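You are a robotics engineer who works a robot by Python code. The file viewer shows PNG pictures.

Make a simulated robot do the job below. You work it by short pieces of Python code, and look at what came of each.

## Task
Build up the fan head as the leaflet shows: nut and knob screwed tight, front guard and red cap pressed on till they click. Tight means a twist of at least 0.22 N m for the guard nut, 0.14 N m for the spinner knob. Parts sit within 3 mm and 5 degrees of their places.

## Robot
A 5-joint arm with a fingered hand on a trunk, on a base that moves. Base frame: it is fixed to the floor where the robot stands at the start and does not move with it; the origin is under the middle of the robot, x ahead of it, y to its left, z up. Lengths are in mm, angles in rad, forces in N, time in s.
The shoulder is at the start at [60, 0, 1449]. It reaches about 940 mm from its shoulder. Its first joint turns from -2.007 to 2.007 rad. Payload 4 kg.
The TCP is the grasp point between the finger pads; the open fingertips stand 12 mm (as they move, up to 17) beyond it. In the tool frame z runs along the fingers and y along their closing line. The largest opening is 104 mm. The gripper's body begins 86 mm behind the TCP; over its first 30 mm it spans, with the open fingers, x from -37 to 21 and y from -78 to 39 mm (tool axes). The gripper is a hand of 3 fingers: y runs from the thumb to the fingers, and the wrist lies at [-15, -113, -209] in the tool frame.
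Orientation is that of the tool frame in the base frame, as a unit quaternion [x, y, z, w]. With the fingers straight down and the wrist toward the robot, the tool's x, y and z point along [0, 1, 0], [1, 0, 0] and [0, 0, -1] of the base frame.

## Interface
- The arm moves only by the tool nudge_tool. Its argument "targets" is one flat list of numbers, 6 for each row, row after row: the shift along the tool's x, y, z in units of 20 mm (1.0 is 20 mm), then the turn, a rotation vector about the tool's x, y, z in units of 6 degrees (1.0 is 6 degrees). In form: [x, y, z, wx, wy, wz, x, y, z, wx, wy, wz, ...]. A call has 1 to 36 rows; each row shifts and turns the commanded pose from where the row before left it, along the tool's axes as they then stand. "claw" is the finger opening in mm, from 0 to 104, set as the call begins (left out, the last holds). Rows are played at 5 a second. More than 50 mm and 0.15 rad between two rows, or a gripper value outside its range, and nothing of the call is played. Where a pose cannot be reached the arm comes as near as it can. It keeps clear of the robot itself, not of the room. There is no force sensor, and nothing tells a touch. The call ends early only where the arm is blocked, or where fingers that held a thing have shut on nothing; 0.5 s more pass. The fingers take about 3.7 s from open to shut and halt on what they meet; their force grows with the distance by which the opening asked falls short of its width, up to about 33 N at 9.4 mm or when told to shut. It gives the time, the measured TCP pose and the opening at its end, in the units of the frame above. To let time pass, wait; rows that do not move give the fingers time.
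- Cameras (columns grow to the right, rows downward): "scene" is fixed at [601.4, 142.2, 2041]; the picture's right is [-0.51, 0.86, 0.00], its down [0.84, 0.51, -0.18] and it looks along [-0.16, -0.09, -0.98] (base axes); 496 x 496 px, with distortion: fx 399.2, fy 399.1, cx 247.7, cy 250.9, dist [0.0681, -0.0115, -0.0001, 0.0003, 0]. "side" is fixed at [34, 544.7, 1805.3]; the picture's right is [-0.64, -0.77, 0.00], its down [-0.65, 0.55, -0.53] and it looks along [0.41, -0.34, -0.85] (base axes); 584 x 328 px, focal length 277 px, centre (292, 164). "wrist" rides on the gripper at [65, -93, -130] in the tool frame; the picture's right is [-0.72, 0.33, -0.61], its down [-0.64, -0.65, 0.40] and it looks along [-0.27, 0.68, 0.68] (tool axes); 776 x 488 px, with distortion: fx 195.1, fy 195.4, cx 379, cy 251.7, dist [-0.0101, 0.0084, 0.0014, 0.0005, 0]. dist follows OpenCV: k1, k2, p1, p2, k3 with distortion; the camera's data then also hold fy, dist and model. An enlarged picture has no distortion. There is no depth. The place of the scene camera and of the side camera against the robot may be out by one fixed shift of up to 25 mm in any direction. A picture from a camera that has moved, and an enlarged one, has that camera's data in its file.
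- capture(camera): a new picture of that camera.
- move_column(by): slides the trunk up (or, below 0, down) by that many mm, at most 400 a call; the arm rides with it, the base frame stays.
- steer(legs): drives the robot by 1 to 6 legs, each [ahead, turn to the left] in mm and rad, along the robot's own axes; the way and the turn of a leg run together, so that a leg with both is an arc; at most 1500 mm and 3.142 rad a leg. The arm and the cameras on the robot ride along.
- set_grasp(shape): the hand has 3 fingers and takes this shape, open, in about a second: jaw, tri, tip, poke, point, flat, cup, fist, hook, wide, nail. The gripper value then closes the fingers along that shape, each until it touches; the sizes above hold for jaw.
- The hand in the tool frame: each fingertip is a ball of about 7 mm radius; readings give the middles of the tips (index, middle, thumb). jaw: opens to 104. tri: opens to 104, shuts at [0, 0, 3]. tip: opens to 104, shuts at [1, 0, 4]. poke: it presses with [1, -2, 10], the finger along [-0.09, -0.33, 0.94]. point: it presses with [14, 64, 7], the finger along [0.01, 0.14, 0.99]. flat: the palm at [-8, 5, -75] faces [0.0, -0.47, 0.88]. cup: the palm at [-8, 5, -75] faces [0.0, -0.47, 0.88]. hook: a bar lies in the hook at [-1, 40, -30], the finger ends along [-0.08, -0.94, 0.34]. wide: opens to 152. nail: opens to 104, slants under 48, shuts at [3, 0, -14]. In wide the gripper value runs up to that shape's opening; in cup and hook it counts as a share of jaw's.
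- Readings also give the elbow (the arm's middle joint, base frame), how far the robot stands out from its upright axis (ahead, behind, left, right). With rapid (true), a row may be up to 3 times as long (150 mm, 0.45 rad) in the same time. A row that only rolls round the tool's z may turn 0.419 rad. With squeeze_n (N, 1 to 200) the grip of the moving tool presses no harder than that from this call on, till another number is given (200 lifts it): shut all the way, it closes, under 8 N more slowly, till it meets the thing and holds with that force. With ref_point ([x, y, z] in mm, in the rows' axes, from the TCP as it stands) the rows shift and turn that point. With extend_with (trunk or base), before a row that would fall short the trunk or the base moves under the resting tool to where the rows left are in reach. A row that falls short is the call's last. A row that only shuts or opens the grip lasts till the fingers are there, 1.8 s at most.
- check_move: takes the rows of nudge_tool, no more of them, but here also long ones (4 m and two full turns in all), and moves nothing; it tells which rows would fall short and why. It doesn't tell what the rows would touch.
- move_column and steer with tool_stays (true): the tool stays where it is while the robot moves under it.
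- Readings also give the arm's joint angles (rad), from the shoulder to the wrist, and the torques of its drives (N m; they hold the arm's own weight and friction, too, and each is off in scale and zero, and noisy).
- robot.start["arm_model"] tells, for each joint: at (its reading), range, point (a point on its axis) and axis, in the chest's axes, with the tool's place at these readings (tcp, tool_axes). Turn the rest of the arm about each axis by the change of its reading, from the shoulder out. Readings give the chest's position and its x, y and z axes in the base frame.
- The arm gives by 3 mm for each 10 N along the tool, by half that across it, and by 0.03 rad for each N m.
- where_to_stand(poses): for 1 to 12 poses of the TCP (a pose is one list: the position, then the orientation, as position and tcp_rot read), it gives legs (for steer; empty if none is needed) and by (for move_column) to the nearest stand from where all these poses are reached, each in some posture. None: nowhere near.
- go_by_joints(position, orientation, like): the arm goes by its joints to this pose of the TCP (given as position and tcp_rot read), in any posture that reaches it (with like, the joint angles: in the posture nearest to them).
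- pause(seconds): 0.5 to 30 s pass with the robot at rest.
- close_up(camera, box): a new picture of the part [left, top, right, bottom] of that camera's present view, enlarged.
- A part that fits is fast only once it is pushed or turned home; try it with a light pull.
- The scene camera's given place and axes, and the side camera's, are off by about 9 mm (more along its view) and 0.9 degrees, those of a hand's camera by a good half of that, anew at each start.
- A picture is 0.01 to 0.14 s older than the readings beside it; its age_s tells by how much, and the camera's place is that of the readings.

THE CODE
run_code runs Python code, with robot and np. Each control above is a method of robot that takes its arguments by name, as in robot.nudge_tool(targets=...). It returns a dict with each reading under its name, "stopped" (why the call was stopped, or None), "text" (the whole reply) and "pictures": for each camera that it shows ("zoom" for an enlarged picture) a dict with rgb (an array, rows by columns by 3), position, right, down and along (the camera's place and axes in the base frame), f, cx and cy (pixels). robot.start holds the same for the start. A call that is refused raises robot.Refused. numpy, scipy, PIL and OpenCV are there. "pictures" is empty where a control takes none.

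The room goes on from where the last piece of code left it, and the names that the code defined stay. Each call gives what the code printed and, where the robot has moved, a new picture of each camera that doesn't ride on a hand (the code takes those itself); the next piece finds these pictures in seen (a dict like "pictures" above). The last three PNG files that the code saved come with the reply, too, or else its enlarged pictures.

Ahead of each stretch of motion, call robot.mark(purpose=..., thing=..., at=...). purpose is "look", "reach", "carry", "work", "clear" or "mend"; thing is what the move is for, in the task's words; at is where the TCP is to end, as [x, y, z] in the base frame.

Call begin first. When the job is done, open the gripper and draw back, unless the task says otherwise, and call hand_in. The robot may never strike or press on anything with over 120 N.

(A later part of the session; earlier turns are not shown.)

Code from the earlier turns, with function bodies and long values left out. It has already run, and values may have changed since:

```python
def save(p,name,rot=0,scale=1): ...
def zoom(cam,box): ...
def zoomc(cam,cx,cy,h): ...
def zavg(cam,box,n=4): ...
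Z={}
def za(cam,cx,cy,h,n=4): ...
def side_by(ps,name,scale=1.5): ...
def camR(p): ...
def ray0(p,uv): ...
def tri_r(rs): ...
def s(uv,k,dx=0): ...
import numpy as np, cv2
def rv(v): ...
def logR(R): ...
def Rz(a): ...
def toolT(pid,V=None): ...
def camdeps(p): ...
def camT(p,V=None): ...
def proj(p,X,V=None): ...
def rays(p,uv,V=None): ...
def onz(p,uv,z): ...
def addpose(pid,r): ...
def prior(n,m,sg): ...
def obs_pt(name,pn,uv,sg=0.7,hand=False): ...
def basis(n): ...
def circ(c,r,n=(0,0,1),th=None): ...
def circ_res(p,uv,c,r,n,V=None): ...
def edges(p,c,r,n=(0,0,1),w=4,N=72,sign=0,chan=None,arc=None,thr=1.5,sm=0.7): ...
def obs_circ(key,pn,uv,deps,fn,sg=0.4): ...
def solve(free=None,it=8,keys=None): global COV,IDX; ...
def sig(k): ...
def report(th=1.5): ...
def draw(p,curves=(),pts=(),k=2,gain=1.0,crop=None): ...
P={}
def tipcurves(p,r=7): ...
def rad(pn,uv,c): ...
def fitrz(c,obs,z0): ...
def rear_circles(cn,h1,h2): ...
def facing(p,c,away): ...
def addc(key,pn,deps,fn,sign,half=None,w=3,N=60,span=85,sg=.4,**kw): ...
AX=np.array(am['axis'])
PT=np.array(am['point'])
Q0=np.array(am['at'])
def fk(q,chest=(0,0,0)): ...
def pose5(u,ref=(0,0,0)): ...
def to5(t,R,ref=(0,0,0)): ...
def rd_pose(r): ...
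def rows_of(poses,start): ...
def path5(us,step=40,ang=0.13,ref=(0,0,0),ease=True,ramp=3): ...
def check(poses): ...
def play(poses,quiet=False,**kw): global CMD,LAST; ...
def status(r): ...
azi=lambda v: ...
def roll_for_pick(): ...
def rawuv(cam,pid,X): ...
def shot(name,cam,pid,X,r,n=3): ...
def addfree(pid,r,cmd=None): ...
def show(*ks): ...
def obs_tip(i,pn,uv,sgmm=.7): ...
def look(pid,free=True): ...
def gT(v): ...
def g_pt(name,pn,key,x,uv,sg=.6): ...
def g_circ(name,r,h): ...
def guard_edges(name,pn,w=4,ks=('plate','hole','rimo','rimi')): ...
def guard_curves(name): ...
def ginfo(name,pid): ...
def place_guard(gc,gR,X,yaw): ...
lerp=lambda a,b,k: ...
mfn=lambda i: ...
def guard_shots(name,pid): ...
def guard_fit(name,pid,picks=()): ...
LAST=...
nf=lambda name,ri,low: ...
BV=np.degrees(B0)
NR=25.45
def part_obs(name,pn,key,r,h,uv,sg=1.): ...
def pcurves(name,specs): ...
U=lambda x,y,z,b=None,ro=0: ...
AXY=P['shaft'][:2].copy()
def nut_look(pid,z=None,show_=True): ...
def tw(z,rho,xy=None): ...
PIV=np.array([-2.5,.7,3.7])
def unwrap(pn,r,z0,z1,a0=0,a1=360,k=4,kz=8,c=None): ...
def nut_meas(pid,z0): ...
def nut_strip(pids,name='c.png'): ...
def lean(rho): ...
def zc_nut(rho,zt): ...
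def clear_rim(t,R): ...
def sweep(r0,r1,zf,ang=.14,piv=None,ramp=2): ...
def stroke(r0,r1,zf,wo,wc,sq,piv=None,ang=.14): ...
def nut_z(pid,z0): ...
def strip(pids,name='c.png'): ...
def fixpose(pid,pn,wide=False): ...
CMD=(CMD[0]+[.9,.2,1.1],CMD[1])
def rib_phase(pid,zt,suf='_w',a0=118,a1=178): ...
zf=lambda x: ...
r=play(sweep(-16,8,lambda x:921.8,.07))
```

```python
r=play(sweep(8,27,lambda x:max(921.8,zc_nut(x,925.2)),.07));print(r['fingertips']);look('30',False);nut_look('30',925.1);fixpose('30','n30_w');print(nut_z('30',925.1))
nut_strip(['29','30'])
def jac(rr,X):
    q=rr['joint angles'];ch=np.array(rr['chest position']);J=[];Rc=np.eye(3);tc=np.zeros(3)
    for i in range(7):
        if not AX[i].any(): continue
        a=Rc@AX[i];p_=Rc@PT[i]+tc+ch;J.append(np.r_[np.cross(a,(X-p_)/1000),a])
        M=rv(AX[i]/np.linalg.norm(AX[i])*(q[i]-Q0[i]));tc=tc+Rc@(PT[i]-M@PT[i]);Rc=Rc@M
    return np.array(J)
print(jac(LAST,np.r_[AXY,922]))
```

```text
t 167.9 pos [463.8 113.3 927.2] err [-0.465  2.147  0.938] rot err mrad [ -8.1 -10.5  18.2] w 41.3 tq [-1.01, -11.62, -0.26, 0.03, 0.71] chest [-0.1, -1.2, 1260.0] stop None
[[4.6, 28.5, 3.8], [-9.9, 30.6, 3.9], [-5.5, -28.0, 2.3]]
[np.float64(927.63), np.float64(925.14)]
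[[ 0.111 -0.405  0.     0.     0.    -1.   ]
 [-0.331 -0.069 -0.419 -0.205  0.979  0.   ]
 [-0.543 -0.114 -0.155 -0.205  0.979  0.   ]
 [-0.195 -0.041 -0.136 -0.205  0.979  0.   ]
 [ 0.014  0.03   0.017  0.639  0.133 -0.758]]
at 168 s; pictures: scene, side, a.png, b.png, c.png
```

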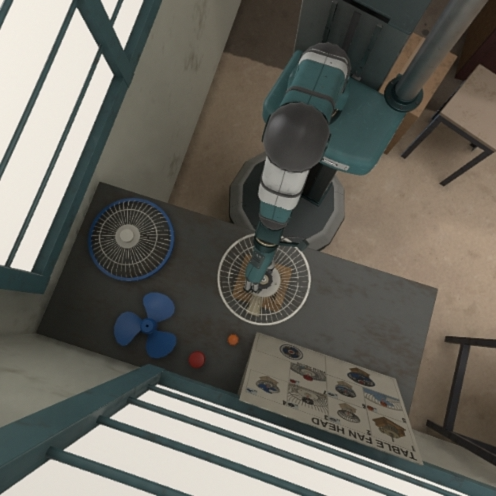

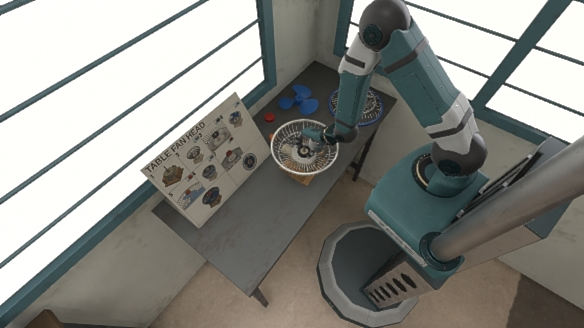

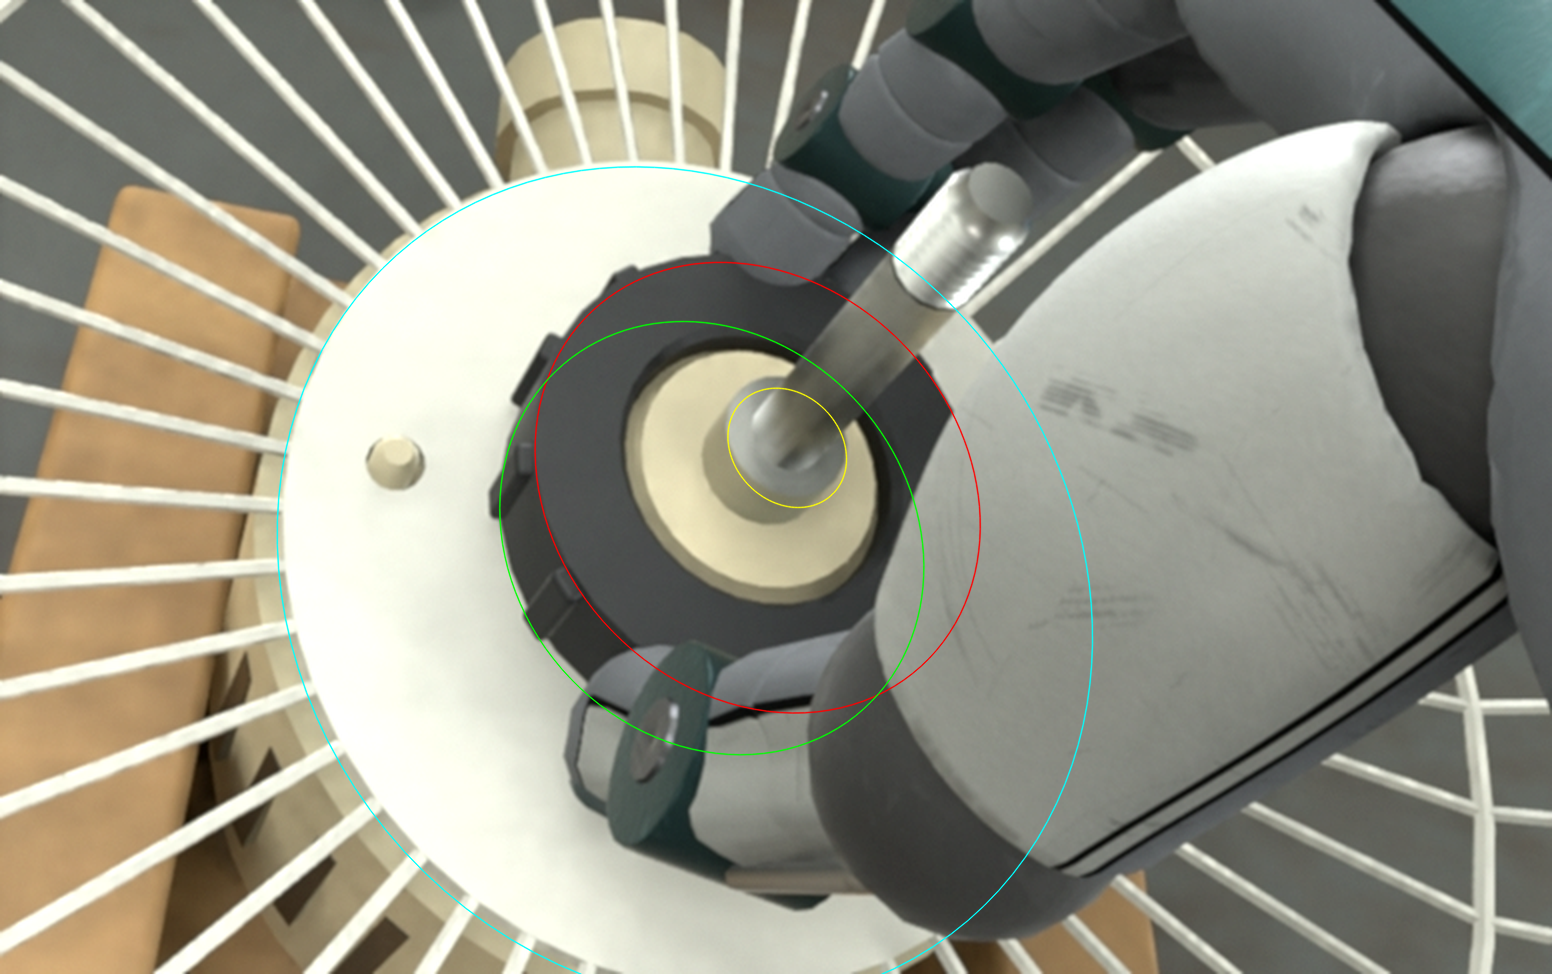

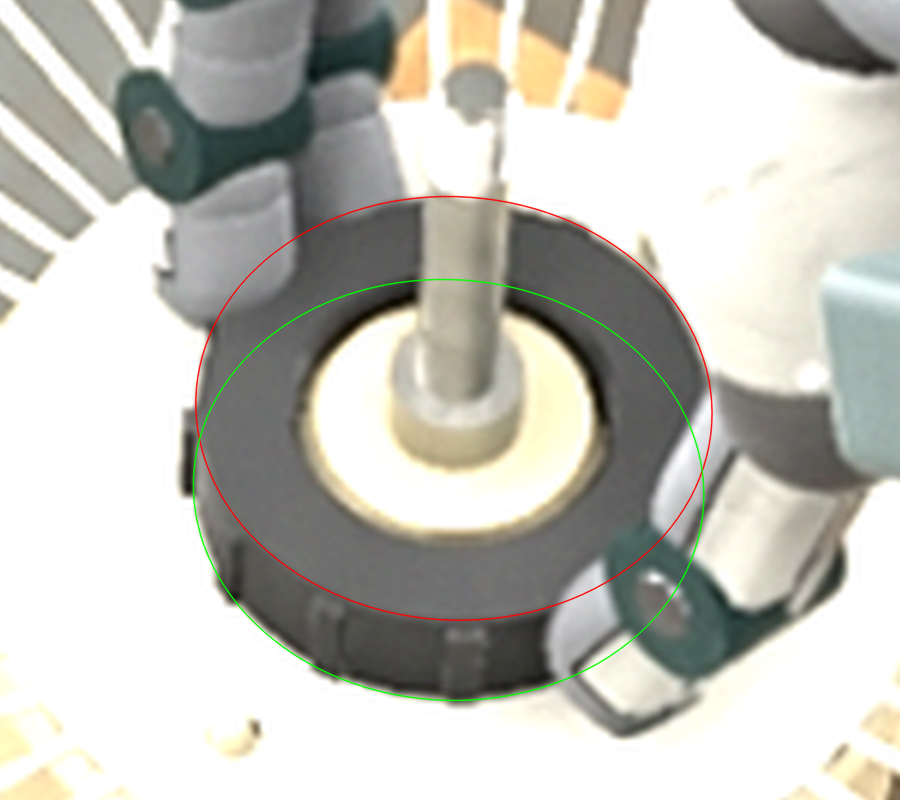

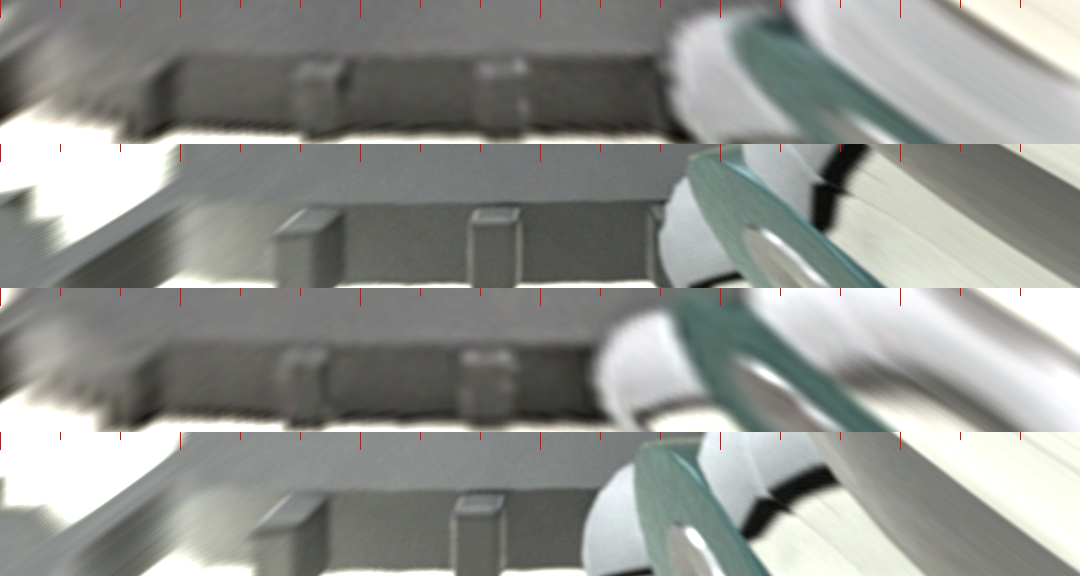

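```python
b=P['btop'];print(b,rad('blade_sc',s([(326,371),(435,371),(316,372),(367,371)],1.5),b))
def topview(pn,c,z,h=60,k=8):
    xs=np.arange(h,-h,-1/k);X=np.stack([c[0]+xs[:,None]+0*xs[None],c[1]+xs[None]+0*xs[:,None],np.full((len(xs),len(xs)),z)],-1)
    uv=proj(Z[pn],X).astype(np.float32);return cv2.remap(Z[pn]['rgb'],uv[...,0],uv[...,1],cv2.INTER_CUBIC)
shot('b30_si','side','30',b-[0,0,15],40,6);shot('b30_sc','scene','30',b-[0,0,15],40,6)
P['b0']=np.r_[b,0,0,0]
BS=[(17,0),(22,-6),(22,-34),(22,-14),(4.2,0)]
a=np.clip(topview('b30_sc',b,b[2]-12)*1.8,0,255).astype(np.uint8)
t,R=pose5(U(*b),PIV)
for x in [(6,29,4),(-11,29,4),(0,-29,3),(6,37,4),(-11,37,4),(0,-37,3)]:
    X=t+R@np.array(x)-b;cv2.circle(a,(int((60-X[1])*8),int((60-X[0])*8)),56,(255,0,0),1)
save(a,'a.png')
save(draw(Z['b30_si'],pcurves('b0',BS),k=5,gain=1.8)[400:1250,900:2000],'b.png')
save(draw(Z['w0b'],pcurves('b0',BS),k=7,gain=2)[450:1400,1400:2700],'c.png')
```

```text
[ 747.479 -112.44   852.01 ] [17.106 16.942 20.215  4.302]
at 168 s; pictures: a.png, b.png, c.png
```

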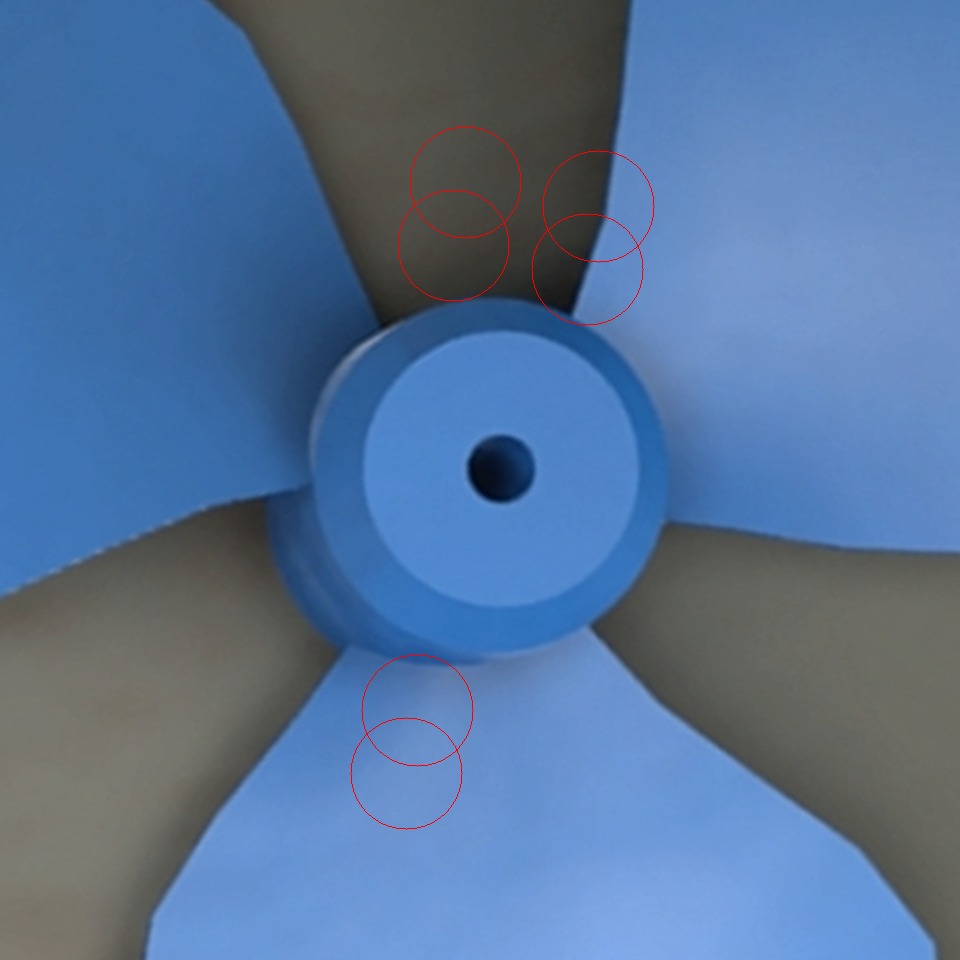

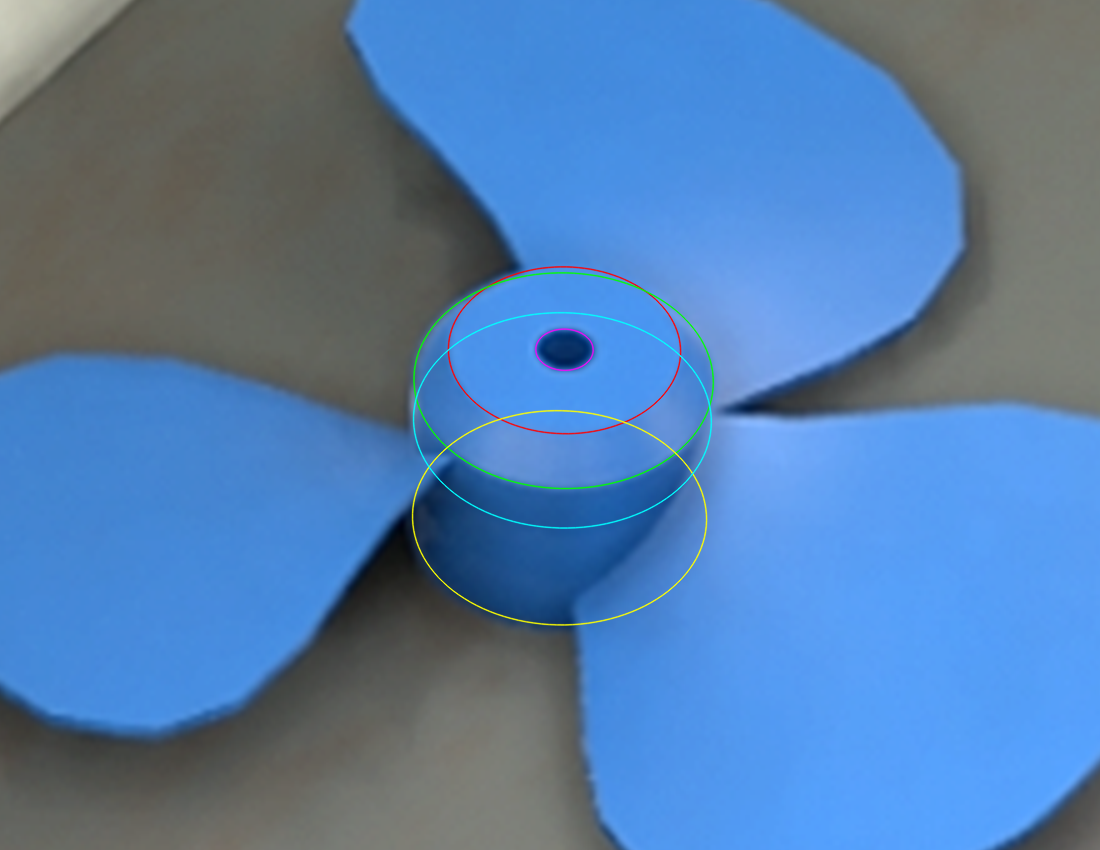

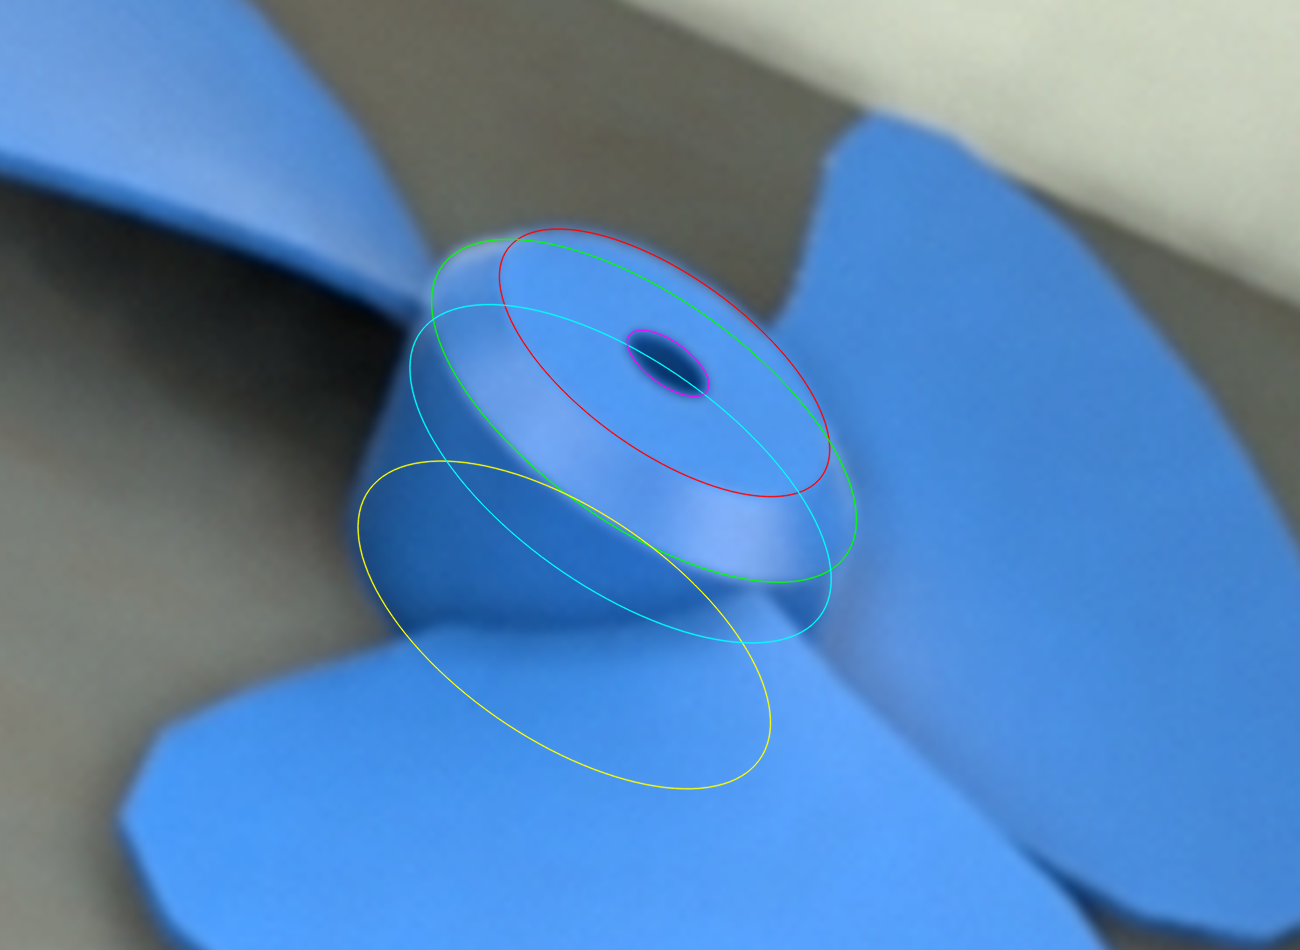

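```python
def oncyl(pn,uv,c,r):
    o,d=rays(Z[pn],uv);e=o[:2]-c[:2];A=d[:2]@d[:2];B=e@d[:2];D=B*B-A*(e@e-r*r);X=o+d*(-B-np.sqrt(max(D,0)))/A;return round(azi(X-c)%360,1),round(X[2]-c[2],1)
for q in [(575,600),(625,558),(665,505),(690,460),(450,462)]: print('si',oncyl('b30_si',s(np.array(q)+[900,400],5),b,22.3))
for q in [(435,625),(560,625),(660,616),(720,600),(765,592)]: print('w',oncyl('w0b',s(np.array(q)+[1400,450],7),b,22.3))
def tv2uv(pn,q,z): 
    return proj(Z[pn],np.array([b[0]+60-q[1]/8,b[1]+60-q[0]/8,z]))
# edges as curves: intersect scene-ray with the side polyline
def edge3d(tvpts,pn,poly):
    poly=np.array(poly,float);dense=np.vstack([np.linspace(a_,b_,60) for a_,b_ in zip(poly,poly[1:])])
    for q in tvpts:
        uv=tv2uv('b30_sc',q,b[2]-12);zs=np.arange(815,860,.2);Xs=np.array([onz(Z['b30_sc'],uv,z) for z in zs]);dd=np.linalg.norm(proj(Z[pn],Xs)[:,None]-dense[None],axis=2).min(1)
        X=Xs[dd.argmin()]-b;print('  r %.1f az %.1f z %.1f'%(np.hypot(*X[:2]),azi(X),X[2]),X.round(1),dd.min().round(2))
S5=lambda L:s(np.array(L)+[900,400],5)
print('near blade high edge');edge3d([(600,640),(660,702),(760,777),(860,850)],'b30_si',S5([(700,412),(800,420),(1000,404),(1100,416)]))
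print('near blade low edge');edge3d([(335,660),(280,735),(215,820)],'b30_si',S5([(575,600),(585,715),(597,808),(622,850)]))
print('right blade high edge');edge3d([(580,295),(603,210),(622,100)],'b30_si',S5([(525,272),(490,212),(435,145),(380,95),(347,28)]))
```

```text
si (np.float64(144.8), np.float64(-28.7))
si (np.float64(164.1), np.float64(-21.9))
si (np.float64(181.8), np.float64(-14.9))
si (np.float64(196.0), np.float64(-10.0))
si (np.float64(91.3), np.float64(-8.0))
w (np.float64(140.0), np.float64(-29.7))
w (np.float64(168.9), np.float64(-19.5))
w (np.float64(190.4), np.float64(-13.0))
w (np.float64(203.6), np.float64(-8.9))
w (np.float64(215.6), np.float64(-7.1))
near blade high edge
  r 24.8 az -146.4 z -6.2 [-20.7 -13.8  -6.2] 0.16
  r 35.4 az -143.1 z -6.4 [-28.4 -21.3  -6.4] 0.12
  r 50.5 az -138.5 z -5.4 [-37.8 -33.5  -5.4] 0.09
  r 65.6 az -135.7 z -5.0 [-46.9 -45.8  -5. ] 0.13
near blade low edge
  r 26.2 az 143.3 z -25.0 [-21.   15.7 -25. ] 0.31
  r 38.1 az 143.4 z -24.4 [-30.6  22.7 -24.4] 0.01
  r 52.1 az 142.9 z -21.8 [-41.6  31.4 -21.8] 0.02
right blade high edge
  r 25.3 az -27.2 z -7.6 [ 22.5 -11.6  -7.6] 0.05
  r 35.6 az -23.1 z -5.4 [ 32.7 -14.   -5.4] 0.03
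  r 49.1 az -19.4 z -5.2 [ 46.3 -16.3  -5.2] 0.08
at 168 s; pictures: none, as the robot has not moved
```

```python
rho=-21.5;bp=tw(0,rho)[3]-1.5
ub=np.array([b[0],b[1],b[2]-8.3,bp,rho]);t,R=pose5(ub,PIV)
for x in [(6,28,4),(-11,28,4),(0,-28,3)]:
    X=t+R@np.array(x)-b;print(round(azi(X),1),X[2].round(1))
u0=to5(*CMD,PIV)[0]
ps=[CMD]+path5([u0,tw(960,18),tw(1000,8),[560,35,1005,BV,-8],[700,-75,935,bp,-20],ub+[0,0,42,0,0]],step=38,ref=PIV,ramp=3)
txt=check(ps);print(len(ps),txt)
if 'fall short' not in txt:
    robot.mark(purpose='reach',thing='fan blade',at=[float(x) for x in t])
    r=play(ps,claw=57);print(r['fingertips']);look('31',False)
    shot('b31_w','wrist','31',b+[0,0,5],50);shot('b31_si','side','31',b,45)
    save(draw(Z['b31_w'],pcurves('b0',BS)+tipcurves(Z['b31_w']),gain=1.6),'a.png');save(draw(Z['b31_si'],tipcurves(Z['b31_si']),gain=1.6),'b.png')
    shot('m31_sc','scene','31',[*AXY,920],50);save(draw(Z['m31_sc'],[circ(P['shaft'],3),circ(P['pegL'],2.4),circ(P['pegR'],2.4)]),'c.png')
```

```text
24.7 -11.2
-9.1 -7.4
-177.3 -7.5
17 every row is in reach
fingertips at the last pose, as now bent (base frame): [[773.0, -102.0, 881.0], [777.0, -116.0, 886.0], [718.0, -119.0, 887.0]]
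t 172.5 pos [ 744.9 -109.3  888.2] err [-1.514 -0.007 -0.575] rot err mrad [-1.8  0.6  1.9] w 58.5 tq [-0.65, -21.73, -5.84, -0.87, 0.03] chest [0.1, -0.5, 1259.9] stop None
[[6.5, 35.1, 3.4], [-11.2, 35.3, 4.4], [0.2, -35.8, 3.3]]
at 173 s; pictures: scene, side, a.png, b.png, c.png
```

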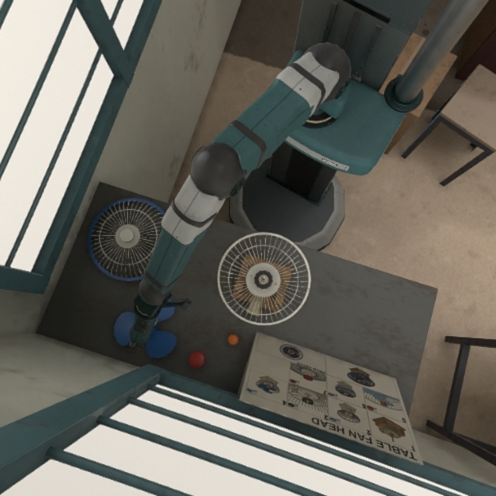

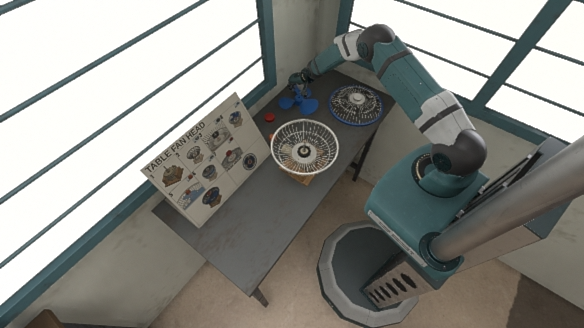

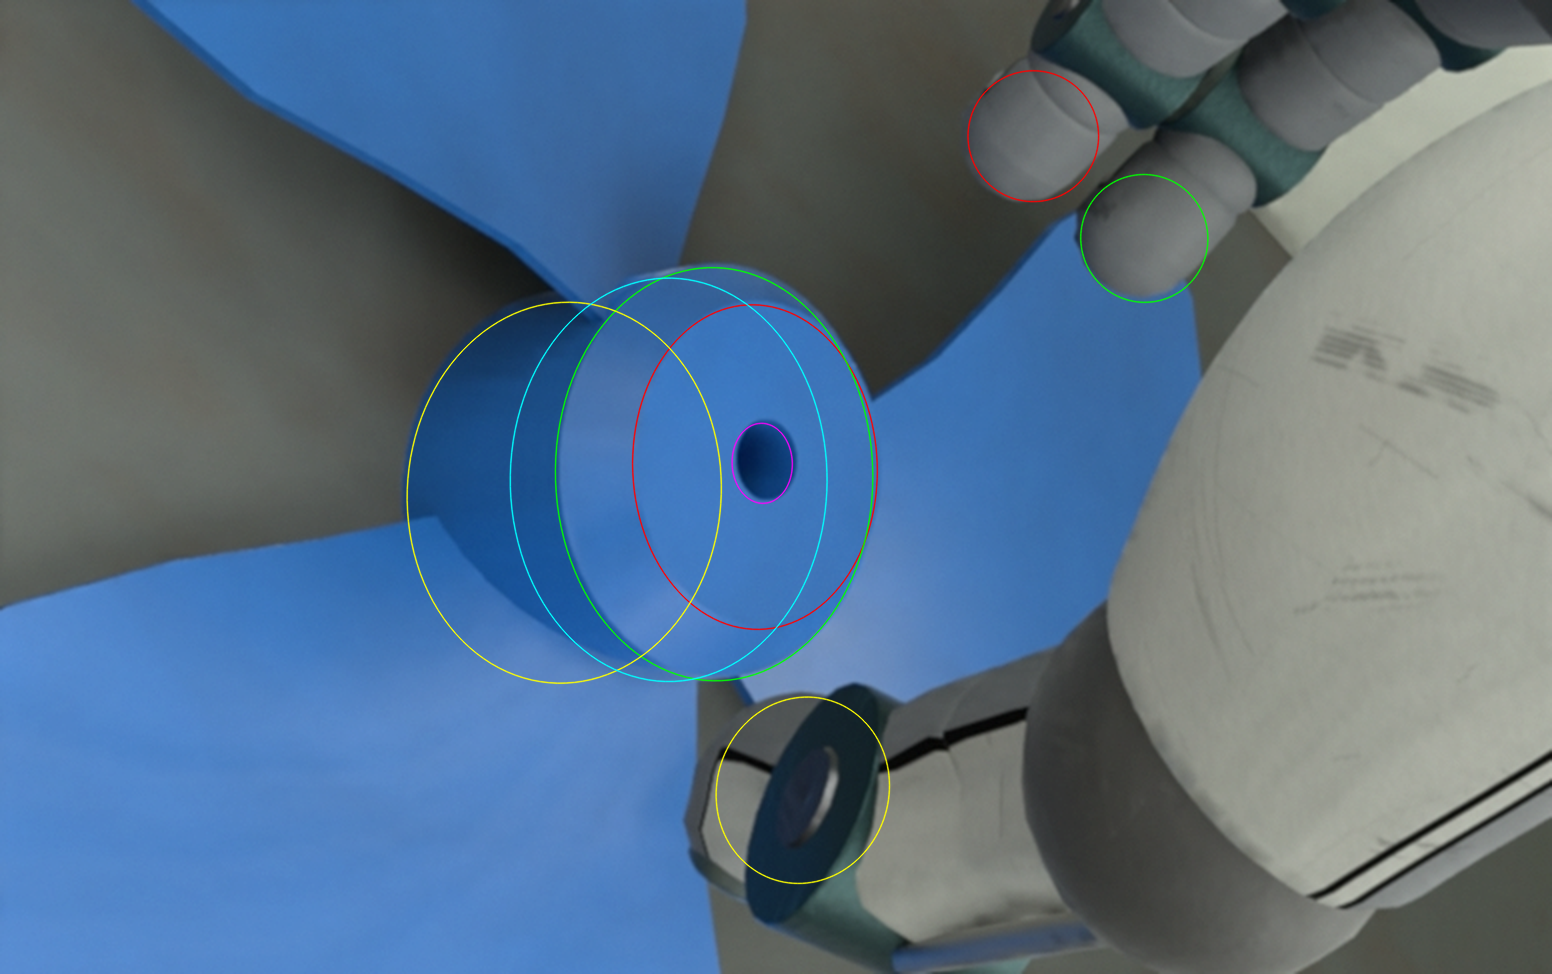

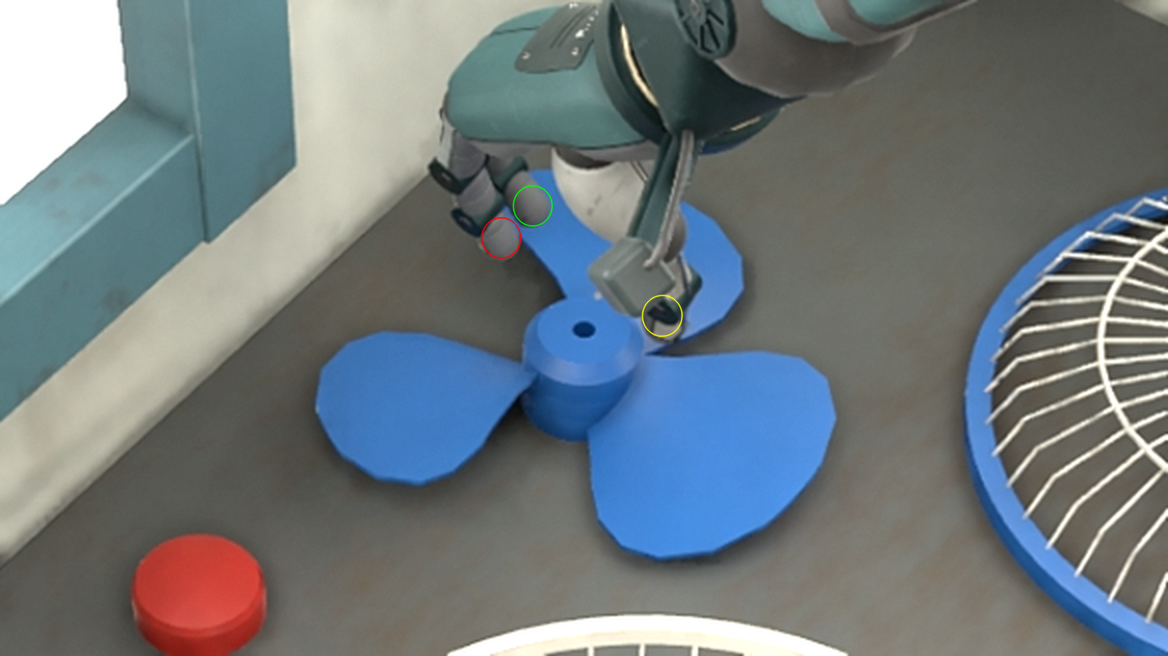

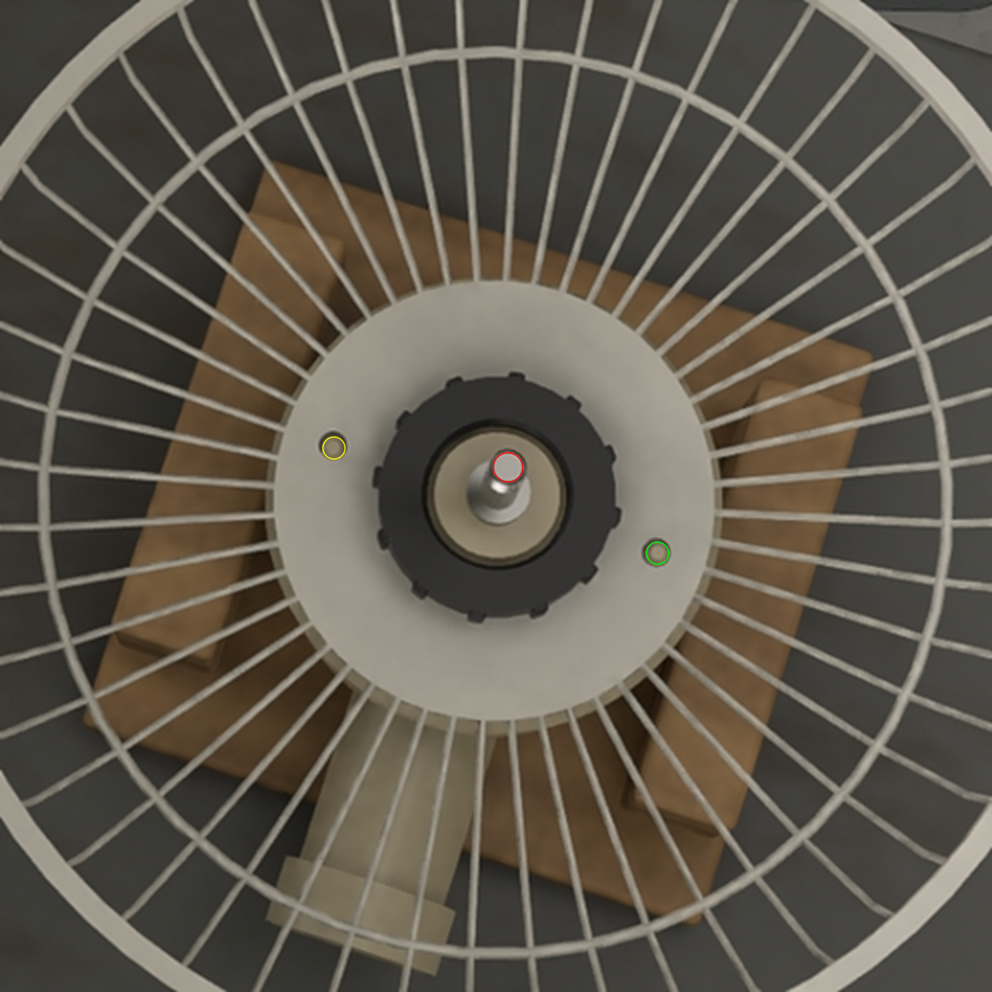

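```python
obs_pt('btop','b31_w',s((766,460),2),.6);solve();show('btop','pose:31');b=P['btop'].copy();P['b0']=np.r_[b,0,0,0]
VS=[[(346,168),(343,120),(360,86),(410,62),(473,61),(571,99),(617,147),(636,205),(628,252),(595,288)],
[(226,516),(188,547),(150,550),(110,522),(83,463),(82,364),(105,298),(150,254),(199,237),(246,247)],
[(580,432),(627,451),(649,482),(649,535),(616,594),(540,654),(474,671),(418,660),(384,628),(371,578)]]
BVX=[]
for j in range(10):
    rs=[]
    for k in range(3):
        o,d=rays(Z['blade_sc'],s(VS[k][j],1.5));M=Rz(-k*2*np.pi/3);rs.append((M@(o-b),M@d))
    X,e=tri_r(rs);BVX.append(X);print(X.round(1),e)
BVX=np.array(BVX)
def blade_curves(name,V=None):
    t,R=gT((V or P)[name]);return [t+(BVX@Rz(k*2*np.pi/3).T)@R.T for k in range(3)]
save(draw(Z['b31_si'],blade_curves('b0'),gain=1.4,k=3),'c.png')
ub=np.array([b[0],b[1],b[2]-8.3,bp,rho])
CMD=(CMD[0]+[-.6,0,-.3],CMD[1])
r=play(path5([to5(*CMD,PIV)[0],ub+[0,0,18,0,0],ub],step=14,ref=PIV));print(r['fingertips'])
r=play([CMD],claw=0,squeeze_n=16);print(r['fingertips']);look('32',False)
shot('b32_w','wrist','32',b-[0,0,15],60);shot('b32_si','side','32',b,45);shot('b32_sc','scene','32',b-[0,0,15],110)
save(draw(Z['b32_w'],pcurves('b0',BS)+tipcurves(Z['b32_w'])+blade_curves('b0'),gain=1.6),'a.png');side_by([draw(Z[k],blade_curves('b0'),gain=1.6) for k in ['b32_sc','b32_si']],'b.png',scale=.9)
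```

```text
btop [ 747.3  -112.38  852.8 ] [0.47 0.35 0.91]
pose:31 [-0.22  0.   -0.15  0.01  0.11 -0.01] [0.45 0.42 0.58 2.49 2.49 2.5 ]
[-46.5 -45.2  -4.3] [0.13, 0.1, 0.1]
[-58.4 -55.   -6.9] [0.13, 0.14, 0.06]
[-70.2 -56.4  -7.4] [0.19, 0.37, 0.2]
[-84.6 -48.3 -11.8] [0.07, 0.28, 0.25]
[-95.2 -30.9 -13. ] [0.58, 0.75, 0.33]
[-100.4    0.2  -22.3] [0.28, 0.23, 0.47]
[-95.   21.  -23.6] [0.32, 0.27, 0.56]
[-82.9  35.5 -27.2] [0.22, 0.19, 0.03]
[-68.6  41.2 -30.3] [0.05, 0.1, 0.13]
[-53.2  38.2 -30.7] [0.27, 0.1, 0.34]
t 174.0 pos [ 744.9 -110.7  846.4] err [-1.335 -1.466 -1.162] rot err mrad [-0.9  5.1  2.9] w 59.0 tq [1.08, -21.67, -5.14, -0.55, -0.02] chest [-0.0, -0.4, 1260.0] stop None
[[6.5, 35.1, 3.4], [-11.2, 35.3, 4.4], [0.0, -37.3, 3.4]]
t 175.5 pos [ 745.  -110.4  847.7] err [-1.235 -1.166  0.138] rot err mrad [-0.9  5.1  2.9] w 38.0 tq [1.09, -19.01, -4.32, -0.33, 0.02] chest [-0.2, -0.3, 1260.0] stop None
[[5.9, 23.0, 4.0], [-11.3, 24.1, 2.7], [-1.1, -26.4, 1.6]]
at 175 s; pictures: scene, side, c.png, a.png, b.png
```

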